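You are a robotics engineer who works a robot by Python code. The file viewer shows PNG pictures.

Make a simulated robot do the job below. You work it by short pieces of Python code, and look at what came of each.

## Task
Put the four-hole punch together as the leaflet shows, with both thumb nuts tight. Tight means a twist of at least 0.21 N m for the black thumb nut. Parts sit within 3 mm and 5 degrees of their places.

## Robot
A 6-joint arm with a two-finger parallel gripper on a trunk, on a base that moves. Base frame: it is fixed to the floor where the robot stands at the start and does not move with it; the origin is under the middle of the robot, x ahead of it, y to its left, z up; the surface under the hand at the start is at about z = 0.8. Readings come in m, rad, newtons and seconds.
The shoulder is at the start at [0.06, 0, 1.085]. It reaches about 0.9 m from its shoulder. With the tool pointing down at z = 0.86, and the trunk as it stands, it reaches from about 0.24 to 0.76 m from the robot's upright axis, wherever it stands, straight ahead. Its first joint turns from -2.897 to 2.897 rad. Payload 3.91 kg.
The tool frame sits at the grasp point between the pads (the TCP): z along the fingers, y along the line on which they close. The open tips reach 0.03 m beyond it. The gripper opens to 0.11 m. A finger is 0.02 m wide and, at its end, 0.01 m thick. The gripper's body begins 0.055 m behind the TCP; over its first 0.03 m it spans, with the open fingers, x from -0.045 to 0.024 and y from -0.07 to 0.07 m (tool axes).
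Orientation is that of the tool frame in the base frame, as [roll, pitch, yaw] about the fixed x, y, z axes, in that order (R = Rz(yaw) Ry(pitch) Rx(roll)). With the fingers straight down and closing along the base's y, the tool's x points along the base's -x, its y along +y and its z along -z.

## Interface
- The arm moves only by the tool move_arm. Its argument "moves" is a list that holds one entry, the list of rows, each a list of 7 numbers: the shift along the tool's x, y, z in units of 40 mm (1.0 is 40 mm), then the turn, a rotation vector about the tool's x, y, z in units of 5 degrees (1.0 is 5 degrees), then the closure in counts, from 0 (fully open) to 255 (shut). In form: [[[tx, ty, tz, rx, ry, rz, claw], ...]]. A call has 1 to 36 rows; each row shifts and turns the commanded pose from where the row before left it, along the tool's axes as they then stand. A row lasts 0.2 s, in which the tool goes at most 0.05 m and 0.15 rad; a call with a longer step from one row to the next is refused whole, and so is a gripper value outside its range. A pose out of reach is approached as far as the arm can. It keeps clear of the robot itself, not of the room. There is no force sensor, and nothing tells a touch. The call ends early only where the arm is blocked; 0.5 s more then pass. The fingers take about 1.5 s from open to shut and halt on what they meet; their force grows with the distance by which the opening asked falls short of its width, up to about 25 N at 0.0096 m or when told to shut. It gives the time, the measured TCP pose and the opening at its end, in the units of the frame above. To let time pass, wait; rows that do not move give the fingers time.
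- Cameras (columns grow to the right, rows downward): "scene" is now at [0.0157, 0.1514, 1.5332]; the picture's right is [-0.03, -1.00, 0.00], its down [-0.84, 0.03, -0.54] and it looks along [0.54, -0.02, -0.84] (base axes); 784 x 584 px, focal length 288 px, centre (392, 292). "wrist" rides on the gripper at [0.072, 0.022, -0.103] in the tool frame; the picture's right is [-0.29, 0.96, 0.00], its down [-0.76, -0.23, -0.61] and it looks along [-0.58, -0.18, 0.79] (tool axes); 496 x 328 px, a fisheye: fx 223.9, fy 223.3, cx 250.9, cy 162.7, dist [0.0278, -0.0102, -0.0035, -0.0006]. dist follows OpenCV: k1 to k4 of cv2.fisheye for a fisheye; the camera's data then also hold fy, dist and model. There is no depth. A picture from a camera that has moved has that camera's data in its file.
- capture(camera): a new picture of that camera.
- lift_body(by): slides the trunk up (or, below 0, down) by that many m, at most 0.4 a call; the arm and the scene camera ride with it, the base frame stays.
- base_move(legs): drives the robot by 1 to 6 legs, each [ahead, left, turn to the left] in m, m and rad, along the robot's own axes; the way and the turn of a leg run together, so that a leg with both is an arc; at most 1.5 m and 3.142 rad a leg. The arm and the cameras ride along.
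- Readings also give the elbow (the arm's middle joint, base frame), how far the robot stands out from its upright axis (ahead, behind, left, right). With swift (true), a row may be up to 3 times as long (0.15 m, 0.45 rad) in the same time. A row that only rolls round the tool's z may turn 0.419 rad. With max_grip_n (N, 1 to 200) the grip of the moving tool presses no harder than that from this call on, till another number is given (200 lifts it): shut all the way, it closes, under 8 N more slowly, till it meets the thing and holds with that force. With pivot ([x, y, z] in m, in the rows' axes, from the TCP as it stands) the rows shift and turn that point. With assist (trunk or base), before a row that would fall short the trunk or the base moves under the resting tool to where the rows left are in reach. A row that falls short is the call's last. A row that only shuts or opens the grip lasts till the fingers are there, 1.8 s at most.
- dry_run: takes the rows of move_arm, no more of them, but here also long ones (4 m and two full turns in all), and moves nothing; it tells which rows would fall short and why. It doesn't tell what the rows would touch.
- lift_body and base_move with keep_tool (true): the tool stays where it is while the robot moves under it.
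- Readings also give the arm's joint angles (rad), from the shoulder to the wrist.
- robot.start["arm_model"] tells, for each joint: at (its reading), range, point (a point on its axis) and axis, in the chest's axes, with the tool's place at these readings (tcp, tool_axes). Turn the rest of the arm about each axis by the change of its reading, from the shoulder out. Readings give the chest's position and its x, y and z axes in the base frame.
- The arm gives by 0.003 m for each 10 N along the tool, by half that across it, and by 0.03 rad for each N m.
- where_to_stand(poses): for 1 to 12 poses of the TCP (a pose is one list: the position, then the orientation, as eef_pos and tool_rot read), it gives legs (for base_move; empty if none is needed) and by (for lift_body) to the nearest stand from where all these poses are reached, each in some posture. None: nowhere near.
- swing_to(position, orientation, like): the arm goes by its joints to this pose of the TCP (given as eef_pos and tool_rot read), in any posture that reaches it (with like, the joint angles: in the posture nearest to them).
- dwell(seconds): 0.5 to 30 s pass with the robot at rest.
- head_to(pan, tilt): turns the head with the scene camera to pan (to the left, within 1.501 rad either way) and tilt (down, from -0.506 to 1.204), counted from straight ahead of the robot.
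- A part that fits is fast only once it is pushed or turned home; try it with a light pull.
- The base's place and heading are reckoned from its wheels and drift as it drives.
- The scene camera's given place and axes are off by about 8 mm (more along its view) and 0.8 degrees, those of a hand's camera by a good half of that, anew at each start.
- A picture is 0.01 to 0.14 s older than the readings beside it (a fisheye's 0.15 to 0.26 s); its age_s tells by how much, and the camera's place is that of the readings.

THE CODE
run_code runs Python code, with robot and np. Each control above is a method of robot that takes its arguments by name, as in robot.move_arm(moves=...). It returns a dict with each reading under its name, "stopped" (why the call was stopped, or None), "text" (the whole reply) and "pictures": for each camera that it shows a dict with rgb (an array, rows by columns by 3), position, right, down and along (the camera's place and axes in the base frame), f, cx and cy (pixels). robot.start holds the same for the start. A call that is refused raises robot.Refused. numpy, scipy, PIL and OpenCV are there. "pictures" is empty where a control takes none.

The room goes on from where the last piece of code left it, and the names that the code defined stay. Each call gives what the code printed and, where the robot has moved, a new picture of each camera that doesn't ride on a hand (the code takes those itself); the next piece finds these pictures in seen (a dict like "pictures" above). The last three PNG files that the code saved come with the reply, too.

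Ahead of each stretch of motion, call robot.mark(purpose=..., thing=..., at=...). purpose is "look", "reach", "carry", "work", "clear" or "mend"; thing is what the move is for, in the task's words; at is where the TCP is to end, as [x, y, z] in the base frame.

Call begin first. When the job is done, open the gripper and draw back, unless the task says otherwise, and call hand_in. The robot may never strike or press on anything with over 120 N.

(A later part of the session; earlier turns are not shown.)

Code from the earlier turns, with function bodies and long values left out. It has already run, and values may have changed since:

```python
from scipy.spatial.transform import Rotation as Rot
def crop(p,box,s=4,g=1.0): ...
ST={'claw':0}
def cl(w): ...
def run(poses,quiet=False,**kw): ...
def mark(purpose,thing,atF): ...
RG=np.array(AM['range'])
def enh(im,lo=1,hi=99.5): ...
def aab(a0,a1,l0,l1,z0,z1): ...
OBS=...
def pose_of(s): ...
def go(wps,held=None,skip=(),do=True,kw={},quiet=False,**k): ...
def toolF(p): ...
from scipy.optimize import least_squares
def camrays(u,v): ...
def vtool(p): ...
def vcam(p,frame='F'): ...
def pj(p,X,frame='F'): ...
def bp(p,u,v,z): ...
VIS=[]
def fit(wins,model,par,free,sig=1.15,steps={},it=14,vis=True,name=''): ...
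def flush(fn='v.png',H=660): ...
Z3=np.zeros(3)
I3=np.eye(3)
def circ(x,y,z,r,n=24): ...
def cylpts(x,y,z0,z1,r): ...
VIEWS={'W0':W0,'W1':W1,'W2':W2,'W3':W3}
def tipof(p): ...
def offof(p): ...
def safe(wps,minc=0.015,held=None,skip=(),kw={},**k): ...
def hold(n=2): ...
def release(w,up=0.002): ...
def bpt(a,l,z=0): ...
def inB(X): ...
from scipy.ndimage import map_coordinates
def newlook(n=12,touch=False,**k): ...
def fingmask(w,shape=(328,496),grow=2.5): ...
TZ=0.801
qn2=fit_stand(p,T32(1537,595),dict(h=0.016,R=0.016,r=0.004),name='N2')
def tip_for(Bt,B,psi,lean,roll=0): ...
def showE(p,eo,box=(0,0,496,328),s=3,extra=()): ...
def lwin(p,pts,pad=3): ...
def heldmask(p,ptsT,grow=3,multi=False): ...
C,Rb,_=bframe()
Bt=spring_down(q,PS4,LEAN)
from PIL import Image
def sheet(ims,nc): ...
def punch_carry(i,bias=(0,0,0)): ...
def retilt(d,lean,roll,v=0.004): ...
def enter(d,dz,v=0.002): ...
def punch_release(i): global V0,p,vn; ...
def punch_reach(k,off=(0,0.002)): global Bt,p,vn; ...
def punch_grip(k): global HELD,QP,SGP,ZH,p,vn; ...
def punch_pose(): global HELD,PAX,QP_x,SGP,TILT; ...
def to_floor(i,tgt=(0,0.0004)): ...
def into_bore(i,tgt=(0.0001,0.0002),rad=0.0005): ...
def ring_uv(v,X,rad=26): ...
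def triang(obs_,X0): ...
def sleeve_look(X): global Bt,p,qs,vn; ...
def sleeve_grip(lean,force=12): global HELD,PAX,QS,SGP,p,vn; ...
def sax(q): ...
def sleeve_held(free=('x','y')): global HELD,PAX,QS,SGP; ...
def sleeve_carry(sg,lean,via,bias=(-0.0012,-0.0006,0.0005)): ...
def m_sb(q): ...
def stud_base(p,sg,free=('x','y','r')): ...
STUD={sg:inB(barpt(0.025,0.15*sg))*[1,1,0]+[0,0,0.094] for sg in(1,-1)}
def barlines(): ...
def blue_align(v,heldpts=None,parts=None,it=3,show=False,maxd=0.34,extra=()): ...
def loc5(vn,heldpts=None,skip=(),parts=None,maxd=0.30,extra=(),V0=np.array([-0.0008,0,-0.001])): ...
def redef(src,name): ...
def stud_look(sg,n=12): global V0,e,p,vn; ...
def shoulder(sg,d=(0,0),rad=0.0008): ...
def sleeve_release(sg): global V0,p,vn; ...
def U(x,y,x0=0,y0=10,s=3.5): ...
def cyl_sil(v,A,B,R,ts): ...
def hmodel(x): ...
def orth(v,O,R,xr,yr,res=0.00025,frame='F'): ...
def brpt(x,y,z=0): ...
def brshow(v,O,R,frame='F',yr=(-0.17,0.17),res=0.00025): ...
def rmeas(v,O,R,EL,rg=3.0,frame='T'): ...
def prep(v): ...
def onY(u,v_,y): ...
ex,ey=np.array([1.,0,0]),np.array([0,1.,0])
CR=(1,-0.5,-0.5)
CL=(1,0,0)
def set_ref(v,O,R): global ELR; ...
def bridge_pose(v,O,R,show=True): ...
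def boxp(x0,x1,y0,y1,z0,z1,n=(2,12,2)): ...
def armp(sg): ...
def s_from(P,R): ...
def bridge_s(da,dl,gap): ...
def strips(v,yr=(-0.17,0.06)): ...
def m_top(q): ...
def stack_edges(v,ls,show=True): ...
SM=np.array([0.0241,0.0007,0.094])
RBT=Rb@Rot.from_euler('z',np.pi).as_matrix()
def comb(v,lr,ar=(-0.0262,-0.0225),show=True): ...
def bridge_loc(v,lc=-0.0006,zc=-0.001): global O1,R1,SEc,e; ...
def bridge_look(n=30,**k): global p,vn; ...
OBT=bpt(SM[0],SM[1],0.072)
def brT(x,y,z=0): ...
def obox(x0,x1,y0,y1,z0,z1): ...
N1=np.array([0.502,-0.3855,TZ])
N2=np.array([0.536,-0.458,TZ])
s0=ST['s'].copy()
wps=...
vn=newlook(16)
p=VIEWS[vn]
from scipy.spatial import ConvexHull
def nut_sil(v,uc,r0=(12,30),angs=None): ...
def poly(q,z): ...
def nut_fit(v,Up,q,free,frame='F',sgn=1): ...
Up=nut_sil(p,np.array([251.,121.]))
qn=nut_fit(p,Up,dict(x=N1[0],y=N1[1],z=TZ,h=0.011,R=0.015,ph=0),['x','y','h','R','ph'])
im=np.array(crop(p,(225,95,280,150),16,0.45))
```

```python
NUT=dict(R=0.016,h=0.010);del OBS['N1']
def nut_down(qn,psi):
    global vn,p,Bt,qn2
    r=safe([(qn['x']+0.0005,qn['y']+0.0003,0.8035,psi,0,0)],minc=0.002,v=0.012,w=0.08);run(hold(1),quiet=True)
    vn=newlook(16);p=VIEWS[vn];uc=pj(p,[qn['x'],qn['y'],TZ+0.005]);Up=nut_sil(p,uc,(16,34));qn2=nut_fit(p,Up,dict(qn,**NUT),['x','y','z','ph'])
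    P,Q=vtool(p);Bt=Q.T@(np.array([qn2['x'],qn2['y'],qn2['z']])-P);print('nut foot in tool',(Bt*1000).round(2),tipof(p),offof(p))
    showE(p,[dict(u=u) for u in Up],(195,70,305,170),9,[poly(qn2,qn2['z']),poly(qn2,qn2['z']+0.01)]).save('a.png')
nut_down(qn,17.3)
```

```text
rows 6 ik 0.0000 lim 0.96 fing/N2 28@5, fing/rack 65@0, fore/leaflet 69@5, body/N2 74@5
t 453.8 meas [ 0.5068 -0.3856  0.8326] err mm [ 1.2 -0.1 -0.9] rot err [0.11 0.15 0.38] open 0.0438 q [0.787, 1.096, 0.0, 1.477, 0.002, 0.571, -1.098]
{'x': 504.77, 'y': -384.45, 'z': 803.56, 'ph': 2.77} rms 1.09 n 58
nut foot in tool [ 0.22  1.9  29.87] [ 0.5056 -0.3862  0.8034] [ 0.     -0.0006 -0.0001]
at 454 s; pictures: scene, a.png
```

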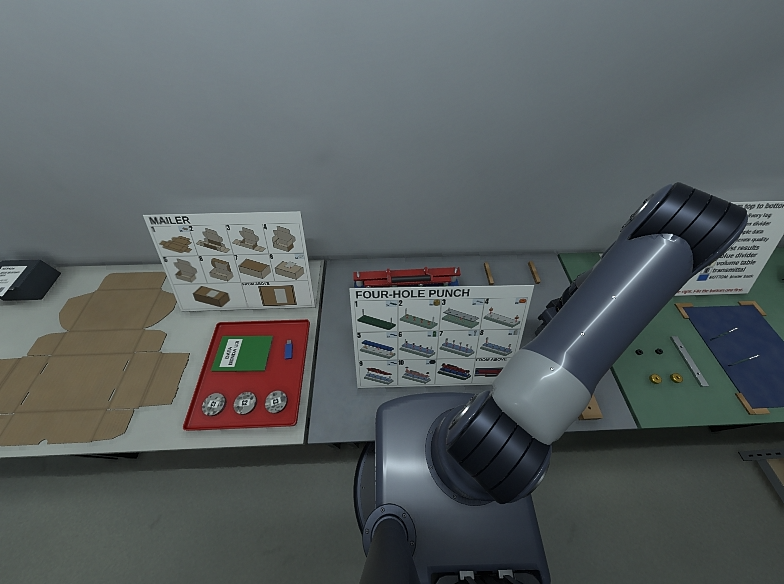

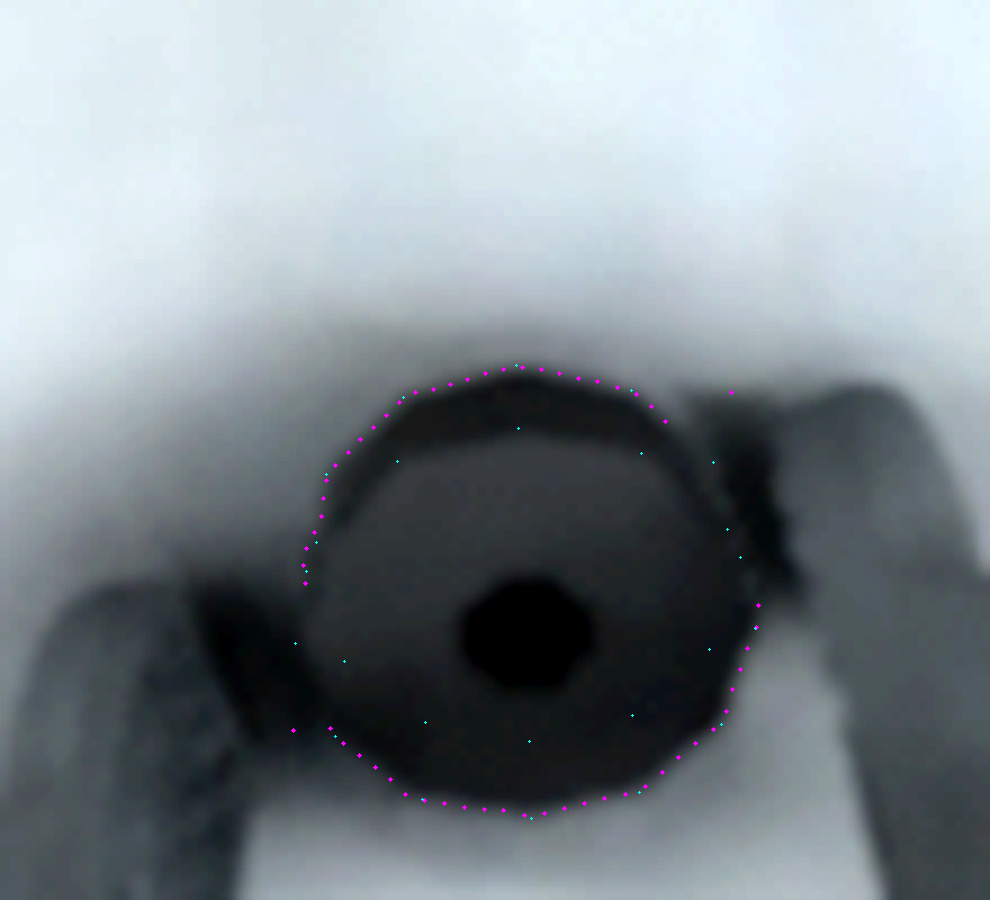

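```python
def nut_grip():
    global vn,p
    s=ST['s'].copy();d=ST['R']@[0,Bt[1]+0.0006,0];d[2]=0.0006;s[:3]+=d;P_=pose_of(s)
    r=run([(*P_,ST['claw']),(*P_,255)],max_grip_n=200,quiet=True);ST['s']=s;print('open',r['opening']);assert 0.029<r['opening']<0.034
nut_grip()
mark('carry','black thumb nut',bpt(0.024,-0.15,0.13))
psiN=17.3;s0=ST['s'].copy();HELD=np.array([Bt[0],-0.0006,0.032]);SGP=cylpts(HELD[0],HELD[1],0.019,0.032,0.0165)
fw=np.array([np.cos(np.radians(psiN)),np.sin(np.radians(psiN)),0])
T0=bpt(*STUD[-1]);sR=tip_for(T0+fw*0.022+[0.0015,0.001,0.008],HELD,psiN,0)
wps=[(s0[0],s0[1],0.86,psiN,0,0),(0.62,-0.36,0.93,psiN,0,0),(sR[0],sR[1]-0.06,0.937,psiN,0,0),sR]
r=safe(wps,minc=0.005,held=SGP,blend=[0.03,0.07,0.03]);run(hold(1),quiet=True)
vn=newlook(24);p=VIEWS[vn];NR=vn;print(vn,tipof(p),offof(p));enh(crop(p,(100,0,400,220),4,0.7)).save('a.png')
```

```text
open 0.0297
rows 11 ik 0.0000 lim 1.01 held/studR 7@10, fing/studR 13@9, held/beam 29@10, fing/beam 31@10
t 458.4 meas [ 0.696  -0.1107  0.9558] err mm [-0.9 -0.2  2. ] rot err [0.11 0.15 0.38] open 0.0297 q [0.108, 0.922, 0.0, 1.3, 0.003, 0.923, -0.417]
W220 [ 0.6959 -0.1109  0.9251] [-0.001  -0.0004  0.0013]
at 459 s; pictures: scene, a.png
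```

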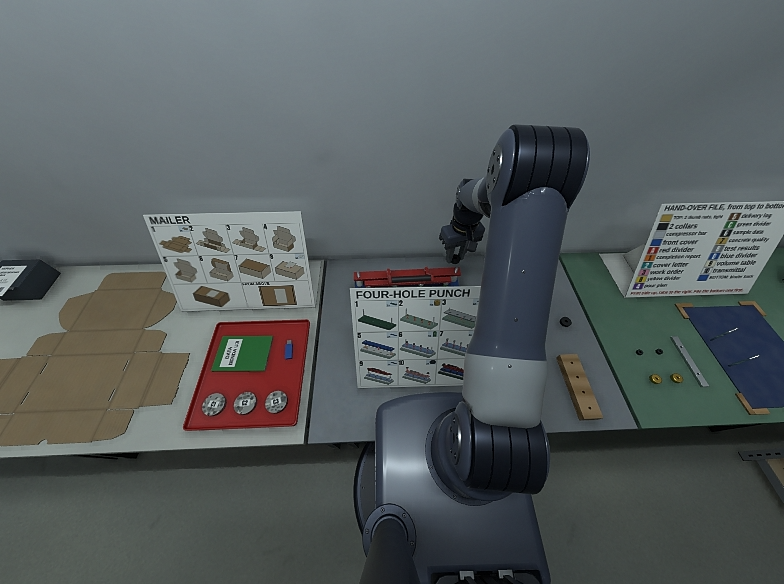

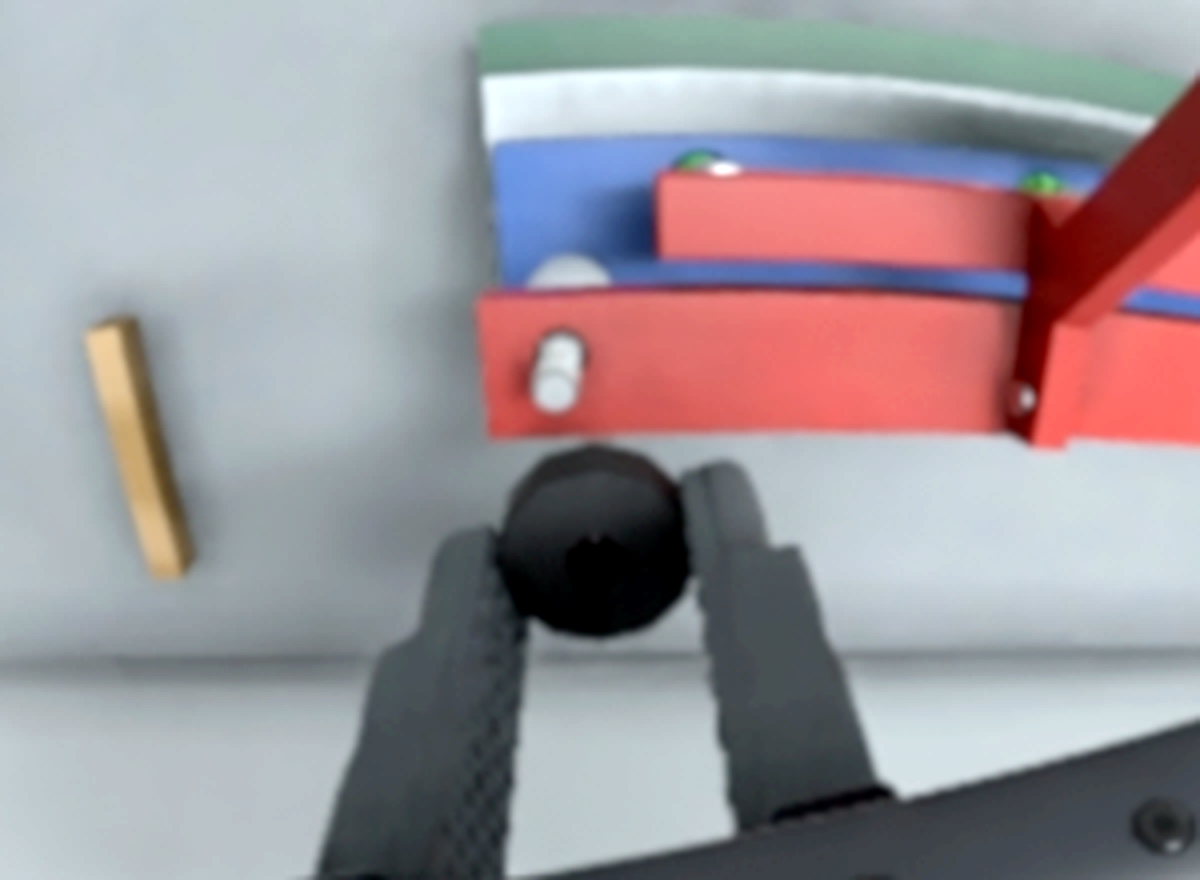

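```python
def nut_held(v,q=None,free=('x','y','z','ph')):
    q=q or dict(x=HELD[0],y=-0.0006,z=0.031,ph=0,**NUT);uc=pj(v,[q['x'],q['y'],q['z']-0.005],'T');Up=nut_sil(v,uc,(17,31),list(range(205,322,4))+list(range(25,135,4)))
    return nut_fit(v,Up,q,list(free),'T',-1),Up
QN,Up=nut_held(p);QN,Up=nut_held(p,dict(QN,z=0.031),('x','y','R','ph'))
def stud_tip(v,sg,uv):
    X=bpt(*STUD[sg]);Xs=bp(v,*uv,X[2])
    mt=lambda q:[(('c',q['x'],q['y'],q['z']-0.022,q['z']-0.003,q['R2']),[],Z3,I3),(('c',q['x'],q['y'],q['z']-0.003,q['z'],q['R']),[],Z3,I3)]
    return fit([lwin(v,cylpts(Xs[0],Xs[1],X[2]-0.012,X[2],0.004),pad=3)],mt,dict(x=Xs[0],y=Xs[1],z=X[2],R=0.003,R2=0.0037),['x','y','R','R2'],name='stud')
P0,Q0_=toolF(p);p['tool']=(P0+[0,0,-0.001],Q0_);VIS.clear();qt=stud_tip(p,-1,(238.6,97.2));flush('b.png')
X=bpt(*STUD[-1]);d=X-[qt['x'],qt['y'],X[2]];p['tool']=(vtool(p)[0]+d,Q0_);print('corr',d*1000,'tip-cmd',offof(p)*1000)
def end_edges(sg):
    E=[];L=lambda l:0.0007+sg*l
    for l in (0.160,0.14,0.125,0.11,0.095,0.08,0.07): E+=[('bk',np.array([0.0411,L(l),0.0725]),ey,CR),('bfr',np.array([0.0128,L(l),0.0718]),ey,CR)]
    for a in (0.017,0.022,0.027,0.032,0.037): E.append(('be',np.array([a,L(0.165),0.072]),ex,CR))
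    for a in (-0.005,-0.001,0.003): E.append(('pe',np.array([a,L(0.132),0.071]),ex,CR))
    for l in (0.105,0.095,0.085,0.075): E+=[('pfr',np.array([-0.009,L(l),0.071]),ey,CR),('pbk',np.array([0.007,L(l),0.0715]),ey,CR)]
    for a in (-0.006,0.0,0.006): E.append(('ble',np.array([a,L(0.165),0.031]),ex,(-1,0,1)))
    for l in (0.158,0.145,0.13,0.11,0.09,0.07,0.05,0.03): E+=[('plf',np.array([-0.0276,L(l),0.006]),ey,CL),('baf',np.array([-0.0412,L(l),-0.008]),ey,(-1,1,0))]
    for a in (-0.036,-0.032): E.append(('bae',np.array([a,sg*0.170,0]),ex,(-1,1,0)))
    for a in (0.018,0.024,0.03): E.append(('lug',np.array([a,L(0.061),0.072]),ex,CL))
    for a in (0.02,0.027,0.034): E.append(('lugt',np.array([a,L(0.061),0.084]),ex,CL))
    return E
def usable(v,u): return 5<u[1]<322 and 8<u[0]<488 and v['fm'][int(u[1]),int(u[0])]
def nutmask(v,grow=5): heldmask(v,cylpts(HELD[0],HELD[1],HELD[2]-0.013,HELD[2],0.0163),grow);v['fm']=fingmask(v['w'],grow=6)&v['hm']
def set_world_ref(v,E):
    prep(v);O=bpt(0,0,0);M=rmeas(v,O,Rb,E,3.5,'F');o,Rc=vcam(v);out=[];dots=[]
    for (nm,X,t,ch),m in zip(E,M):
        if m is None or not usable(v,m[0]) or m[2]<1.5: continue
        W_=O+Rb@X;d=Rc@camrays(np.array(m[0][0]),np.array(m[0][1]));out.append((nm,inB(o+d*(W_[2]-o[2])/d[2]),t,ch));dots.append(dict(u=m[0]))
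    return out,dots
nutmask(p);WR,dots=set_world_ref(p,end_edges(-1));showE(p,dots+[dict(u=u) for u in Up],(190,0,400,170),5.5,[circ(*X,0.0032)]).save('a.png')
print({nm:np.round(np.mean([e_[1] for e_ in WR if e_[0]==nm],0)*1000,1).tolist() for nm in sorted({e_[0] for e_ in WR})})
```

```text
{'x': -0.17, 'y': -0.92, 'z': 32.34, 'ph': 14.56} rms 0.12 n 50
{'x': 0.6, 'y': -0.68, 'R': 15.81, 'ph': 14.65} rms 0.12 n 50
stud x=0.6751 y=-0.1188 R=0.00333 R2=0.00347 rms 2.43
corr [-0.7058  0.075   0.    ] tip-cmd [-1.7393 -0.28    0.2712]
{'bae': [-34.0, -169.2, 0.0], 'baf': [-40.7, -49.3, -8.0], 'be': [27.0, -164.2, 72.0], 'bfr': [12.0, -110.7, 71.8], 'bk': [41.2, -106.0, 72.5], 'ble': [-0.0, -163.8, 31.0], 'lug': [23.9, -61.1, 72.0], 'lugt': [27.2, -58.9, 84.0], 'pbk': [7.1, -89.3, 71.5], 'pe': [-1.0, -131.2, 71.0], 'pfr': [-9.6, -89.3, 71.0], 'plf': [-27.1, -97.2, 6.0]}
at 459 s; pictures: b.png, a.png
```

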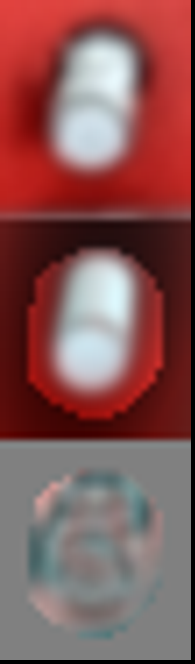

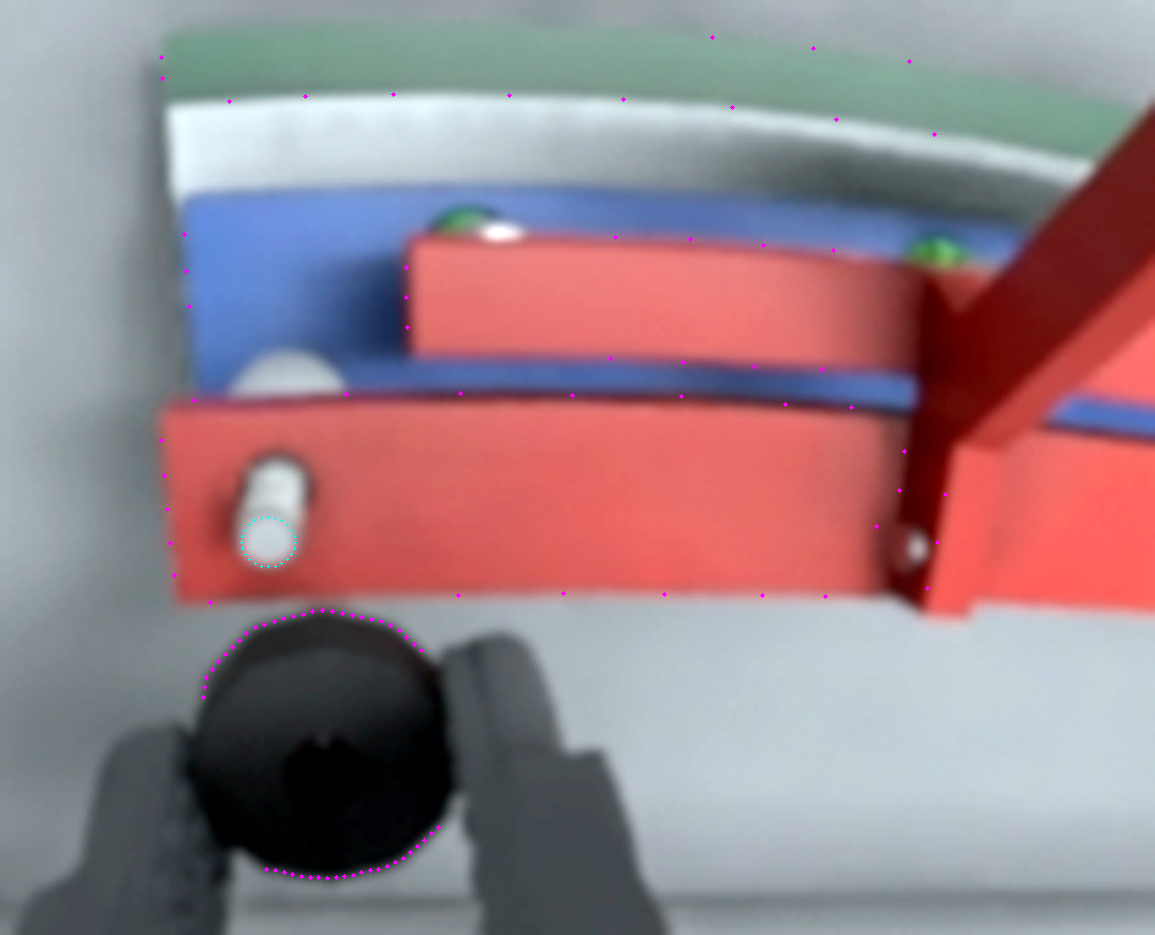

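```python
import inspect
p=VIEWS['W220'];print(p.keys());print(tipof(p),offof(p))
showE(p,[],(0,0,496,328),2.5,[cylpts(T0[0],T0[1],T0[2]-0.02,T0[2],0.0033),np.array([bpt(*w[1]) for w in WR])]).save('a.png')
showE(p,[],(170,50,330,200),7,[T0]).save('b.png')
```

```text
dict_keys(['position', 'right', 'down', 'along', 'f', 'cx', 'cy', 'fy', 'dist', 'model', 'age_s', 'rgb', 'rgbf', 'stand', 'w', 'cmd', 'touch', '_sp', 'tool', 'hm', 'fm'])
[ 0.6951 -0.1108  0.9241] [-0.0017 -0.0003  0.0003]
at 459 s; pictures: a.png, b.png
```

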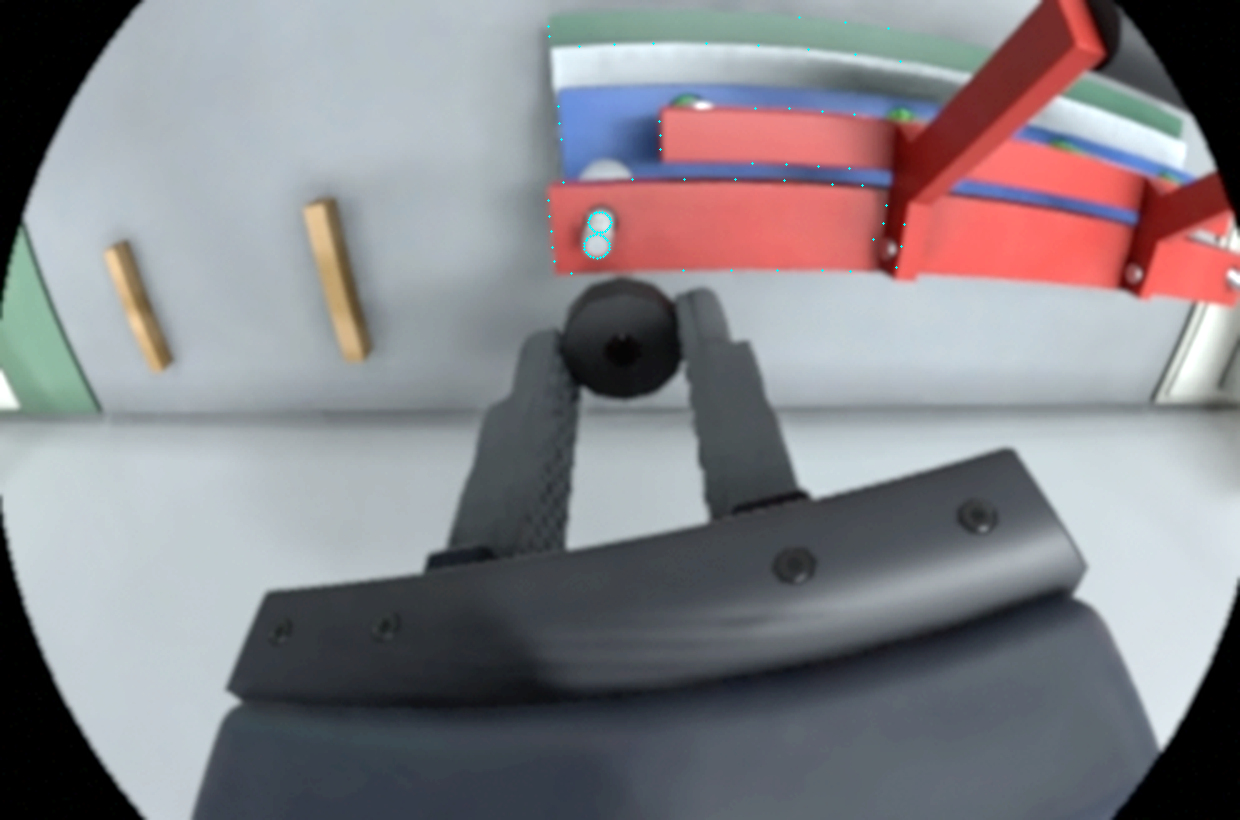

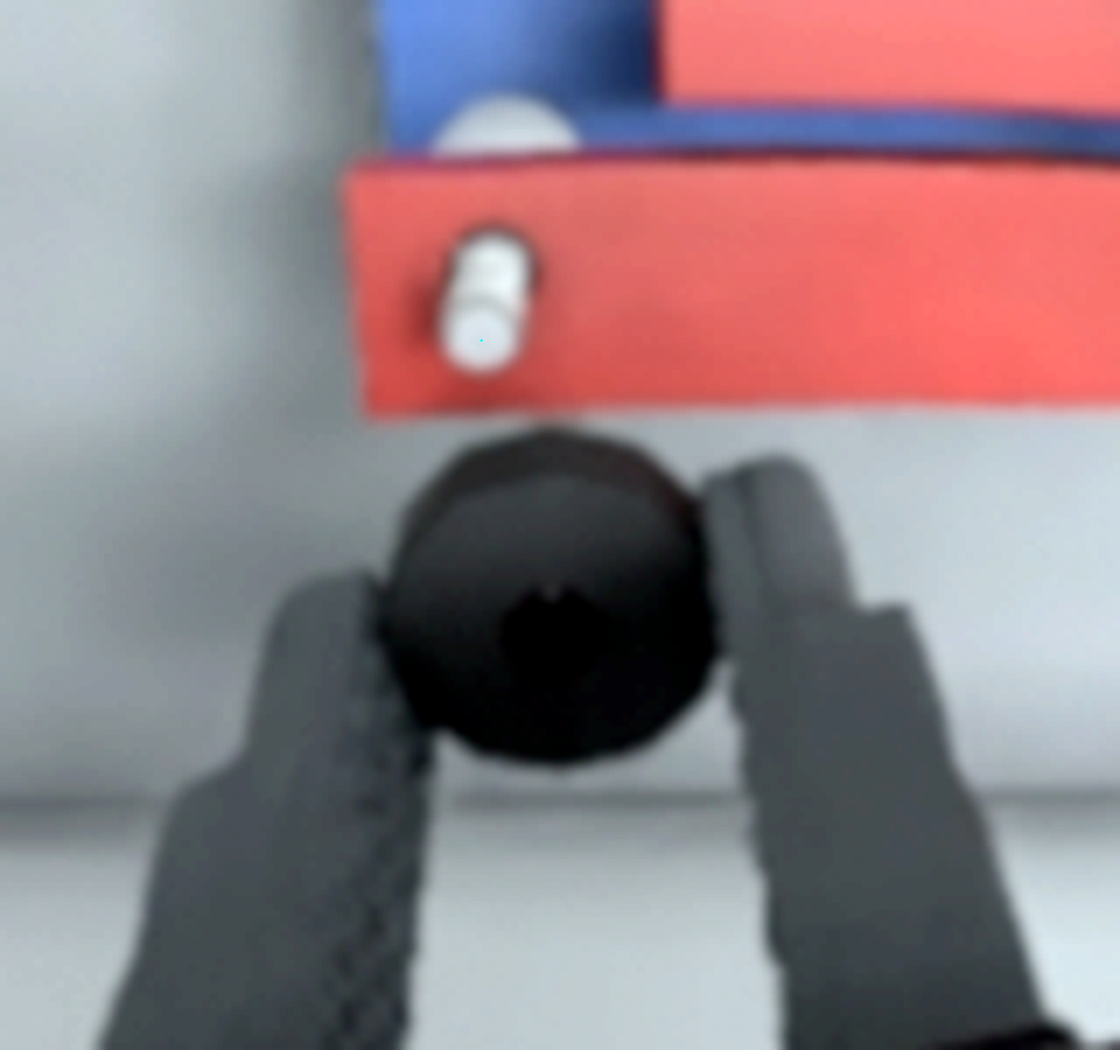

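```python
src='''
def wtrack(v,WRl,init=None,rg=3.5,skip=('lug','lugt'),rp=0.15,verbose=True,mask=True):
    prep(v)
    if mask: nutmask(v)
    else: v['fm']=fingmask(v['w'],grow=6)
    P0,Q0_=toolF(v) if init is None else init
    Qr=Q0_.copy();E=[e for e in WRl if e[0] not in skip];O=bpt(0,0,0);x=np.zeros(6)
    def tool(x): return P0+x[:3]*1e-3,Rot.from_rotvec(np.radians(x[3:])).as_matrix()@Qr
    for it,r_ in enumerate((rg+1.5,rg,2.5)):
        v['tool']=tool(x);M=rmeas(v,O,Rb,E,r_,'F')
        ok=[i for i,m in enumerate(M) if m is not None and usable(v,m[0]) and m[2]>1.5]
        X=np.array([O+Rb@E[i][1] for i in ok]);U=np.array([M[i][0] for i in ok]);N=np.array([M[i][1] for i in ok])
        def f(x):
            v['tool']=tool(x);return np.r_[((pj(v,X)-U)*N).sum(1)/0.15,x[:3]/3,x[3:]/rp]
        s=least_squares(f,x,loss='soft_l1',f_scale=1.5);x=s.x
    v['tool']=tool(x);r=s.fun[:len(ok)]*0.15;sd=np.sqrt(np.diag(np.linalg.inv(s.jac.T@s.jac)))
    if verbose: print('n',len(ok),'rms %.2f'%np.sqrt(np.mean(r**2)),'x',x.round(2),'sd',sd.round(2),'tip-cmd',(offof(v)*1000).round(2))
    return [dict(u=u) for u in U]
'''
redef(src,'wtrack')
p=VIEWS['W220'];t0=p['tool']
print(Rot.from_matrix(t0[1]@toolF(p)[1].T).as_rotvec(degrees=True),(t0[0]-toolF(p)[0])*1000)
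DQ=t0[1]@toolF(p)[1].T;DP=t0[0]-toolF(p)[0]
d=wtrack(p,WR,t0);p['tool']=t0
print(RG)
HN=np.array([0.0002,-0.0008,0.0315])
print('nut foot - stud tip',((t0[0]+t0[1]@HN-T0)*1000).round(2))
```

```text
[0. 0. 0.] [-0.7058  0.075  -1.    ]
n 45 rms 0.00 x [ 0.  0. -0. -0.  0.  0.] sd [0.1  0.1  0.19 0.07 0.05 0.04] tip-cmd [-1.74 -0.28  0.27]
[[-2.8623  2.8623]
 [-1.4661  2.0595]
 [ 0.      0.    ]
 [ 0.0349  2.6529]
 [-2.8623  2.8623]
 [-2.0071  2.0071]
 [-3.002   3.002 ]]
nut foot - stud tip [20.85  7.09  8.77]
at 459 s; pictures: none, as the robot has not moved
```

```python
s=ST['s'].copy();s[:3]+=[-0.02085,-0.00709,-0.0055]
mark('carry','black thumb nut onto the right stud',s[:3]+[0,0,0.03-0.012])
s1=ST['s'].copy();s1[:3]+=[-0.018,-0.0061,-0.002]
r=go([s1,s],v=0.008,blend=0.004);run(hold(1),quiet=True)
vn=newlook(16);p=VIEWS[vn];P,Q=toolF(p);d=wtrack(p,WR,(P+DP,Q))
P,Q=vtool(p);print('nut foot - stud tip',((P+Q@HN-T0)*1000).round(2))
showE(p,d,(120,0,440,200),4,[T0]).save('a.png')
qh,Up=nut_held(p,dict(QN),('x','y','ph'))
```

```text
t 460.1 meas [ 0.6755 -0.1177  0.9486] err mm [-0.5 -0.1  0.3] rot err [0.11 0.15 0.38] open 0.0297 q [0.127, 0.895, 0.0, 1.384, 0.003, 0.866, -0.436]
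n 38 rms 0.65 x [-0.13  1.54 -1.94 -0.22  0.11  0.12] sd [0.25 0.15 0.3  0.1  0.11 0.07] tip-cmd [-1.5  -0.28 -1.54]
nut foot - stud tip [ 0.24 -0.01  1.46]
{'x': 0.56, 'y': -0.74, 'ph': 14.09} rms 0.88 n 50
at 460 s; pictures: scene, a.png
```

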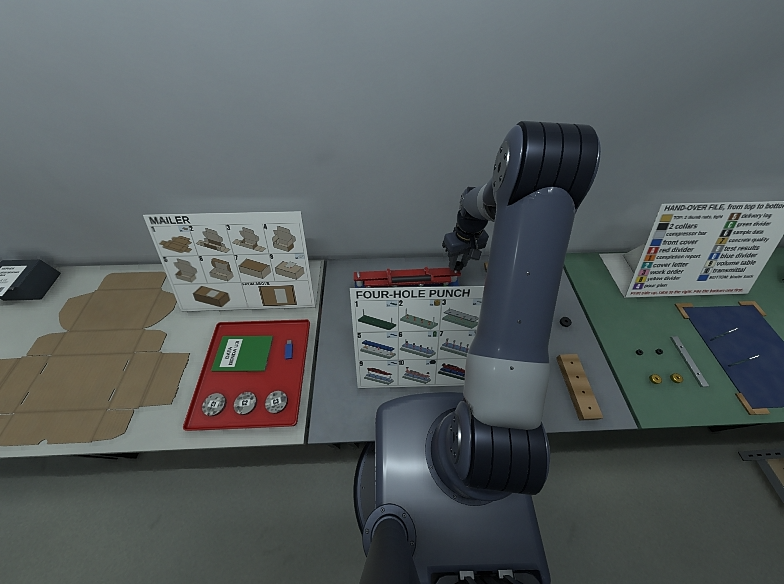

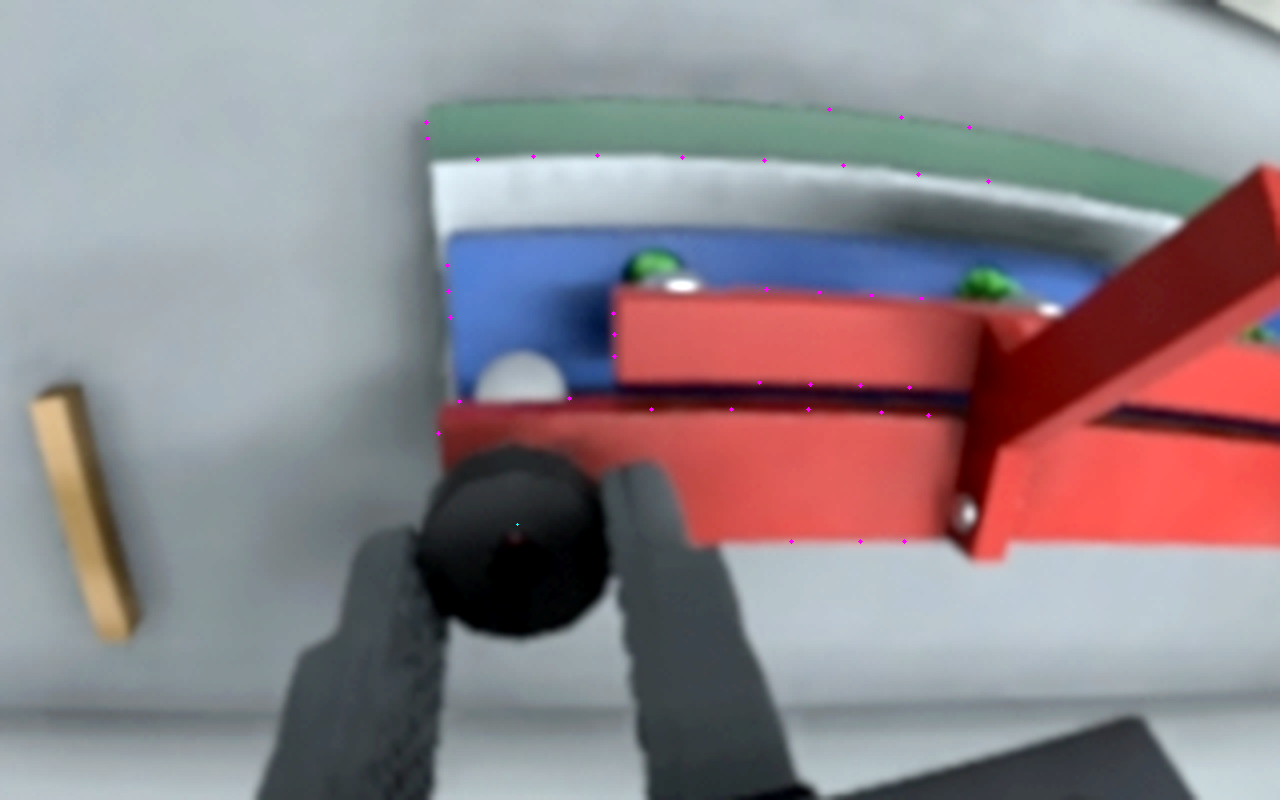

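```python
def wres(v,WRl):
    O=bpt(0,0,0);M=rmeas(v,O,Rb,WRl,2.5,'F');D={}
    for e,m in zip(WRl,M):
        if m is None or not usable(v,m[0]) or m[2]<1.5: continue
        D.setdefault(e[0],[]).append(round(float((pj(v,O+Rb@e[1])-m[0])@m[1]),2))
    for k,x in D.items(): print(' ',k,x)
wres(p,WR)
P0_,Q=toolF(p)
for sk in [('lug','lugt','bfr'),('lug','lugt','bfr','pbk','ble'),('lug','lugt','bfr','pbk','ble','bae','baf')]:
    d=wtrack(p,WR,(P0_+DP,Q),skip=sk);P,Q1=vtool(p);print(sk,'nut foot - stud tip',((P+Q1@HN-T0)*1000).round(2))
wres(p,WR)
showE(p,[],(200,70,300,170),9,[T0]).save('a.png')
```

```text
bfr [1.53, 1.66, -1.07, -0.84, -0.82, -0.38, -0.69]
  bk [0.16, 0.01, 0.07]
  be [0.6]
  pe [-0.26, -0.13, 0.06]
  pfr [1.28, 0.82, 1.07, 1.07]
  pbk [-0.31, -0.3, -0.12, -0.08]
  ble [0.08, 0.14, 0.08]
  plf [-0.16, 0.05, 0.05, -0.02, 0.08, 0.14, -0.02, 0.52]
  baf [-0.03, -0.15, -0.39]
  bae [-0.18, -0.06]
  lug [-0.36, -0.3, -1.25]
  lugt [0.05, 0.02, 0.08]
n 31 rms 0.38 x [ 0.53  1.55 -2.43 -0.27  0.44  0.03] sd [0.42 0.16 0.4  0.11 0.19 0.07] tip-cmd [-1.01 -0.29 -2.02]
('lug', 'lugt', 'bfr') nut foot - stud tip [ 0.71 -0.02  0.98]
n 24 rms 0.25 x [ 1.55  1.7  -3.12 -0.29  0.9   0.04] sd [0.23 0.15 0.3  0.1  0.1  0.07] tip-cmd [-0.24 -0.15 -2.71]
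('lug', 'lugt', 'bfr', 'pbk', 'ble') nut foot - stud tip [1.48 0.12 0.29]
n 19 rms 0.27 x [ 1.41  1.55 -3.36 -0.14  0.84 -0.04] sd [0.25 0.18 0.39 0.19 0.11 0.08] tip-cmd [-0.34 -0.22 -2.96]
('lug', 'lugt', 'bfr', 'pbk', 'ble', 'bae', 'baf') nut foot - stud tip [1.38 0.05 0.04]
  bfr [1.3, 1.41, -1.39, -1.23, -1.25, -0.96, -1.21]
  bk [0.03, -0.2, -0.16]
  be [0.88]
  pe [-0.2, -0.12, 0.05]
  pfr [0.55, -0.19, 0.17, 0.09]
  pbk [-1.04, -1.07, -0.93, -0.93]
  ble [0.45, 0.49, 0.41]
  plf [-0.08, 0.11, 0.05, -0.07, -0.06, -0.04, -0.26, 0.24]
  baf [-0.07, -0.24, -0.54]
  bae [0.28, 0.4]
  lug [-0.91, -0.95, -1.63]
  lugt [-0.69, -0.82, -0.79]
at 460 s; pictures: a.png
```

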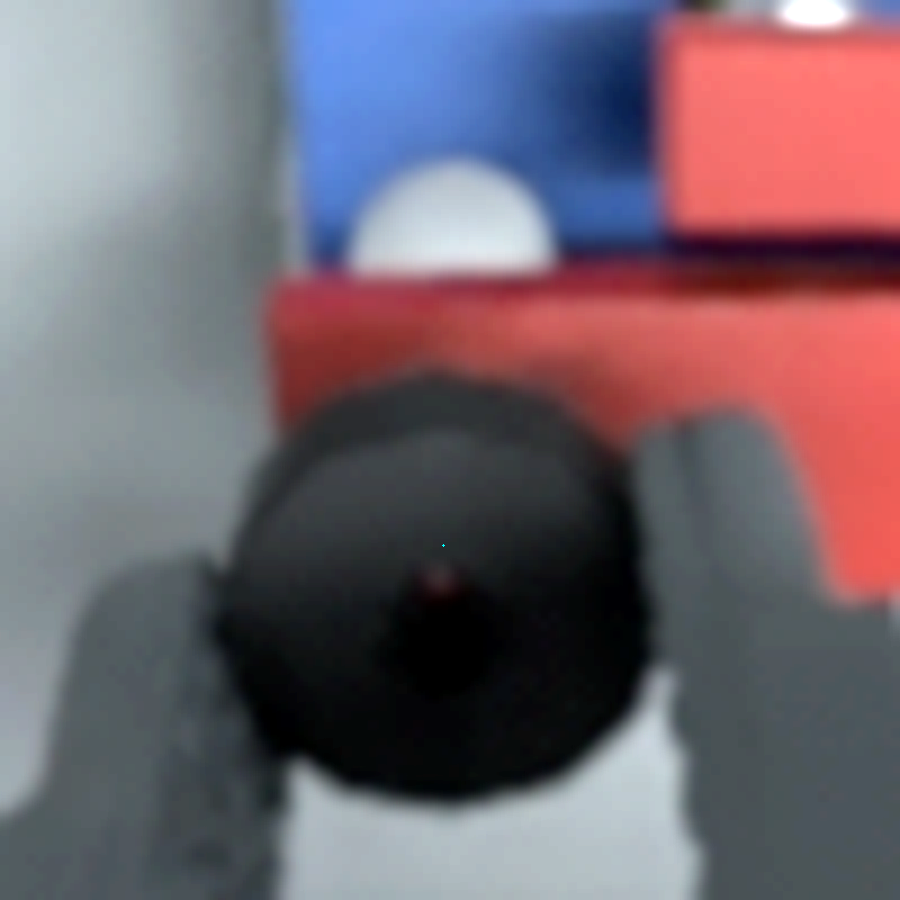

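```python
SK=('lug','bfr','pfr')
for rp in (0.05,0.15,0.4):
    d=wtrack(p,WR,(P0_+DP,Q),skip=SK,rp=rp);P,Q1=vtool(p);print(rp,'nut foot - stud tip',((P+Q1@HN-T0)*1000).round(2))
d=wtrack(p,WR,(P0_+DP,Q),skip=SK);wres(p,WR)
for n_ in ('W220',vn):
    v=VIEWS[n_];print(Rot.from_matrix(toolF(v)[1]@v['cmd'][1].T).as_rotvec(degrees=True).round(2),(toolF(v)[0]-v['cmd'][0])*1000)
```

```text
n 30 rms 0.19 x [-0.54  1.16 -1.82 -0.04 -0.02  0.02] sd [0.11 0.1  0.13 0.05 0.04 0.04] tip-cmd [-1.84 -0.57 -1.42]
0.05 nut foot - stud tip [-0.1  -0.29  1.58]
n 30 rms 0.19 x [-0.54  1.3  -1.78 -0.13 -0.03  0.02] sd [0.17 0.15 0.15 0.09 0.07 0.07] tip-cmd [-1.84 -0.47 -1.38]
0.15 nut foot - stud tip [-0.1  -0.2   1.62]
n 30 rms 0.19 x [-0.55  1.36 -1.76 -0.17 -0.03  0.01] sd [0.19 0.16 0.15 0.1  0.08 0.08] tip-cmd [-1.84 -0.43 -1.36]
0.4 nut foot - stud tip [-0.1  -0.16  1.64]
n 30 rms 0.19 x [-0.54  1.3  -1.78 -0.13 -0.03  0.02] sd [0.17 0.15 0.15 0.09 0.07 0.07] tip-cmd [-1.84 -0.47 -1.38]
  bfr [1.69, 1.77, -0.97, -0.73, -0.74, -0.33, -0.65]
  bk [0.19, -0.01, 0.03]
  be [0.42]
  pe [-0.36, -0.24, -0.05]
  pfr [1.41, 0.97, 1.18, 1.17]
  pbk [-0.13, -0.15, -0.0, 0.01]
  ble [0.05, 0.09, 0.02]
  plf [-0.03, 0.17, 0.13, 0.03, 0.08, 0.11, -0.09, 0.42]
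  baf [-0.08, -0.23, -0.5]
  bae [-0.11, 0.01]
  lug [-0.3, -0.27, -1.24]
  lugt [0.08, 0.04, 0.1]
[0.28 0.18 0.32] [-0.9373 -0.5006  1.2707]
[0.31 0.16 0.33] [-0.519  -1.9373  1.4011]
at 460 s; pictures: none, as the robot has not moved
```

```python
src='''
def nlook(T,WRl,psi0=None,show=True,n=14):
    global vn,p,DP
    vn=newlook(n);p=VIEWS[vn];P,Q=toolF(p);init=(p['cmd'][0]+OFFN,Q)
    d=wtrack(p,WRl,init,skip=SK);P,Q=vtool(p);f=P+Q@HN-T;print('nut foot - stud tip',(f*1000).round(2),'open',p['w'])
    if show: showE(p,d,(120,0,440,200),4,[T]).save('a.png')
    return f
'''
redef(src,'nlook')
OFFN=vtool(p)[0]-p['cmd'][0];print(OFFN)
s=ST['s'].copy();s[:3]+=[0.0001,0.0002,-0.006]
r=go([s],v=0.0025,ease=0,quiet=True);run(hold(1))
f=nlook(T0,WR);qh,Up=nut_held(p,dict(QN),('x','y','ph'))
```

```text
[-0.0018 -0.0006 -0.0014]
t 461.6 meas [ 0.6758 -0.1179  0.9429] err mm [-0.4 -0.5  0.6] rot err [0.12 0.1  0.27] open 0.0297 q [0.126, 0.906, 0.0, 1.386, 0.003, 0.848, -0.435]
n 30 rms 0.19 x [ 0.56  0.36 -0.08 -0.17  0.01  0.12] sd [0.16 0.15 0.15 0.1  0.07 0.07] tip-cmd [-1.18 -0.16 -1.45]
nut foot - stud tip [ 0.66  0.31 -4.45] open 0.0297
{'x': 0.84, 'y': -0.66, 'ph': 25.34} rms 2.32 n 50
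at 462 s; pictures: scene, a.png
```

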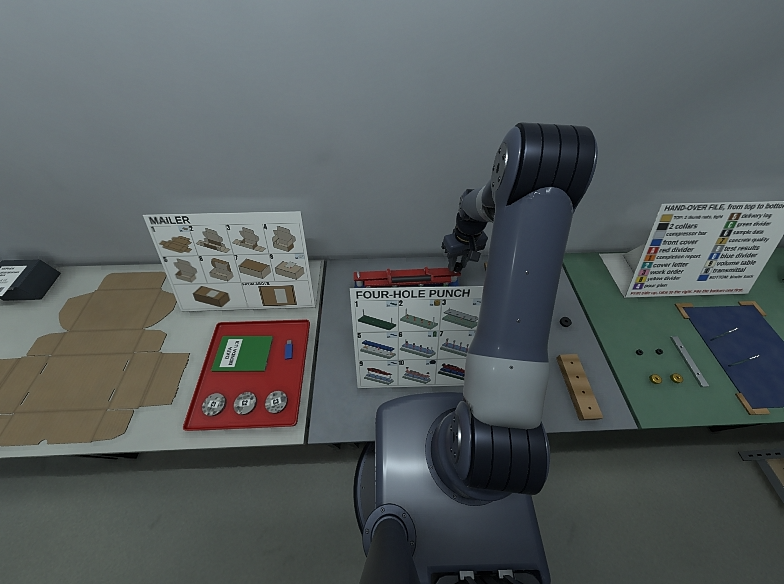

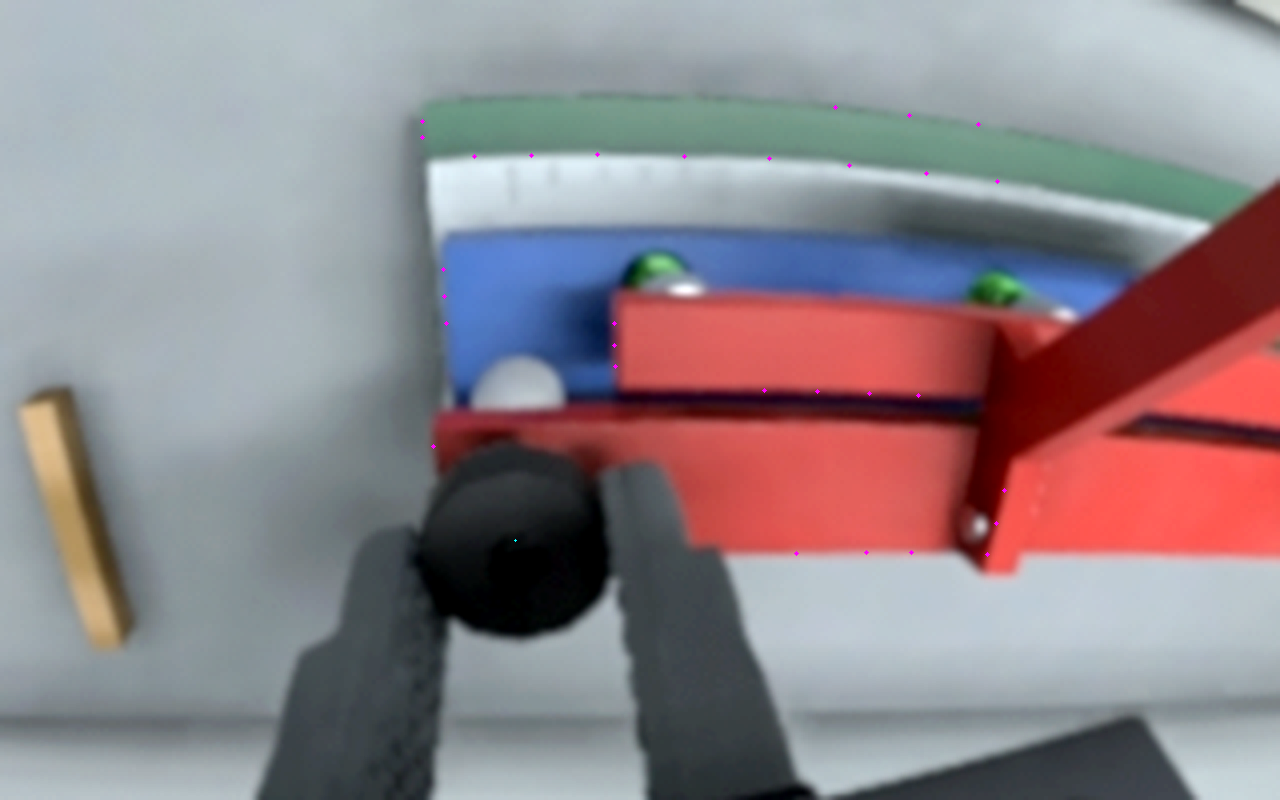

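```python
OFFN=vtool(p)[0]-p['cmd'][0]
s=ST['s'].copy();s[:3]+=[-0.0003,-0.0001,-0.005]
r=go([s],v=0.002,ease=0,quiet=True);run(hold(1))
f=nlook(T0,WR)
showE(p,[],(200,70,300,170),9,[T0]).save('b.png')
```

```text
t 462.8 meas [ 0.6768 -0.1183  0.9396] err mm [ 1.  -0.8  2.3] rot err [0.12 0.1  0.27] open 0.0297 q [0.126, 0.916, 0.0, 1.386, 0.003, 0.84, -0.435]
n 29 rms 0.18 x [ 0.54  0.24 -0.01 -0.27  0.07 -0.05] sd [0.16 0.12 0.14 0.09 0.08 0.07] tip-cmd [-0.69  0.04 -1.46]
nut foot - stud tip [ 0.85  0.41 -9.46] open 0.0297
at 463 s; pictures: scene, a.png, b.png
```

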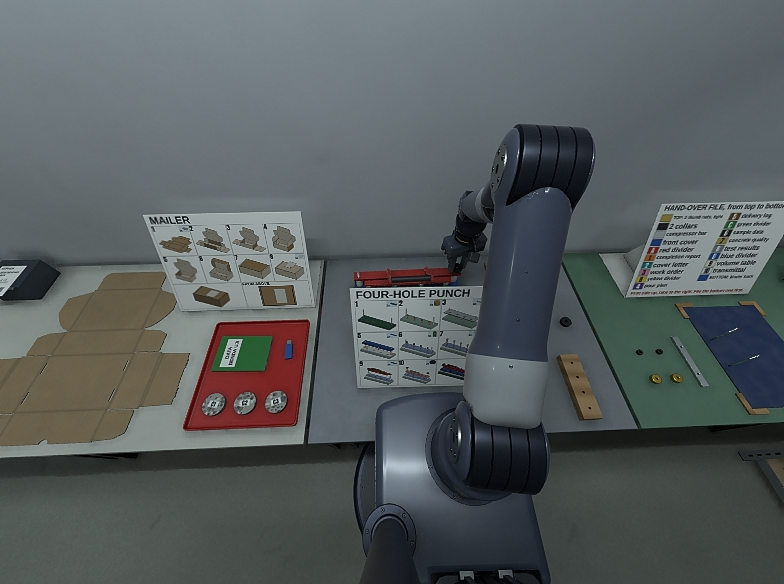

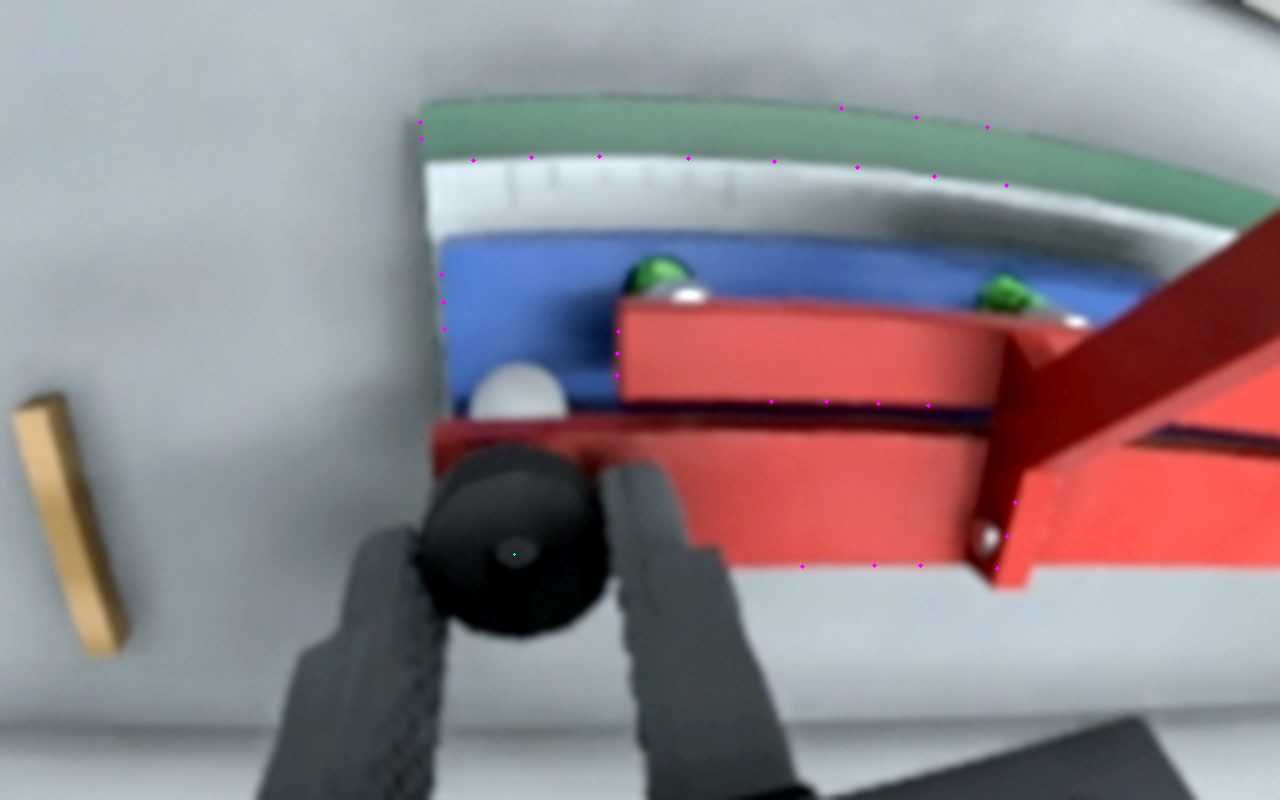

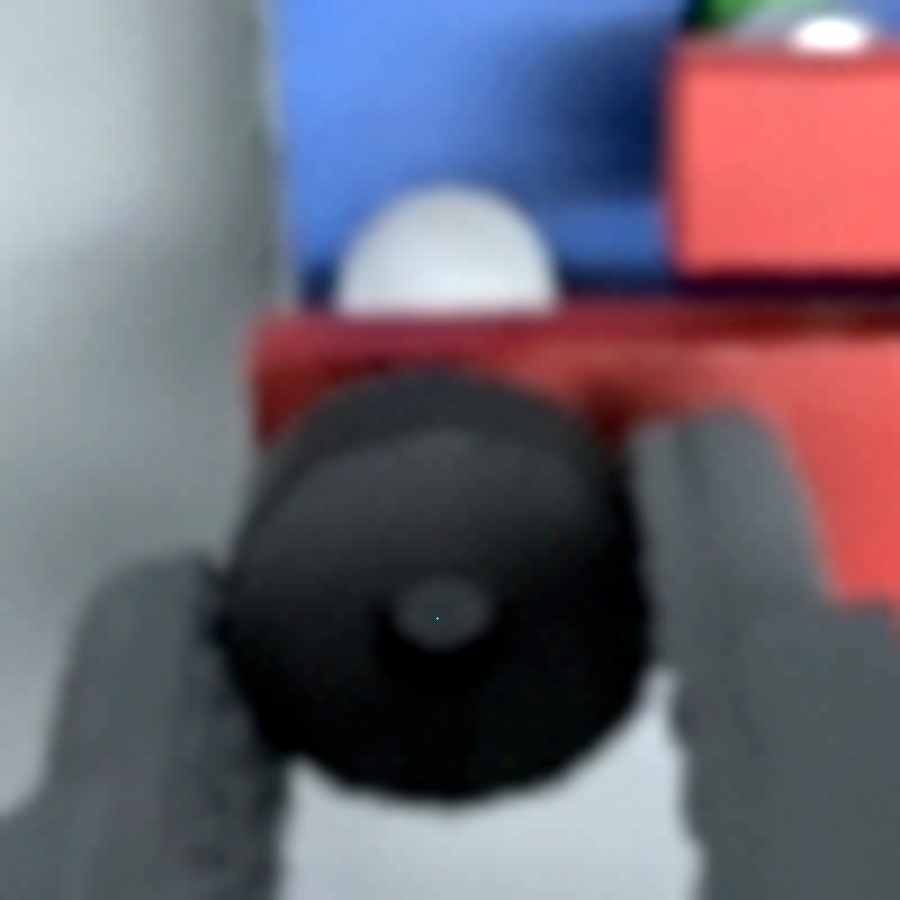

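```python
OFFN=vtool(p)[0]-p['cmd'][0]
s=ST['s'].copy();s[:3]+=[-0.0005,-0.0002,-0.005]
r=go([s],v=0.002,ease=0,quiet=True);run(hold(1))
f=nlook(T0,WR)
showE(p,[],(200,70,300,170),9,[T0]).save('b.png')
```

```text
t 464.0 meas [ 0.6757 -0.118   0.9337] err mm [ 0.4 -0.3  1.4] rot err [0.12 0.1  0.27] open 0.0295 q [0.126, 0.927, 0.0, 1.384, 0.003, 0.831, -0.436]
n 29 rms 0.14 x [ 0.84 -0.28  0.06 -0.1   0.14  0.13] sd [0.15 0.1  0.14 0.08 0.07 0.06] tip-cmd [ 0.15 -0.2  -1.4 ]
nut foot - stud tip [  1.19  -0.03 -14.4 ] open 0.0295
at 464 s; pictures: scene, a.png, b.png
```

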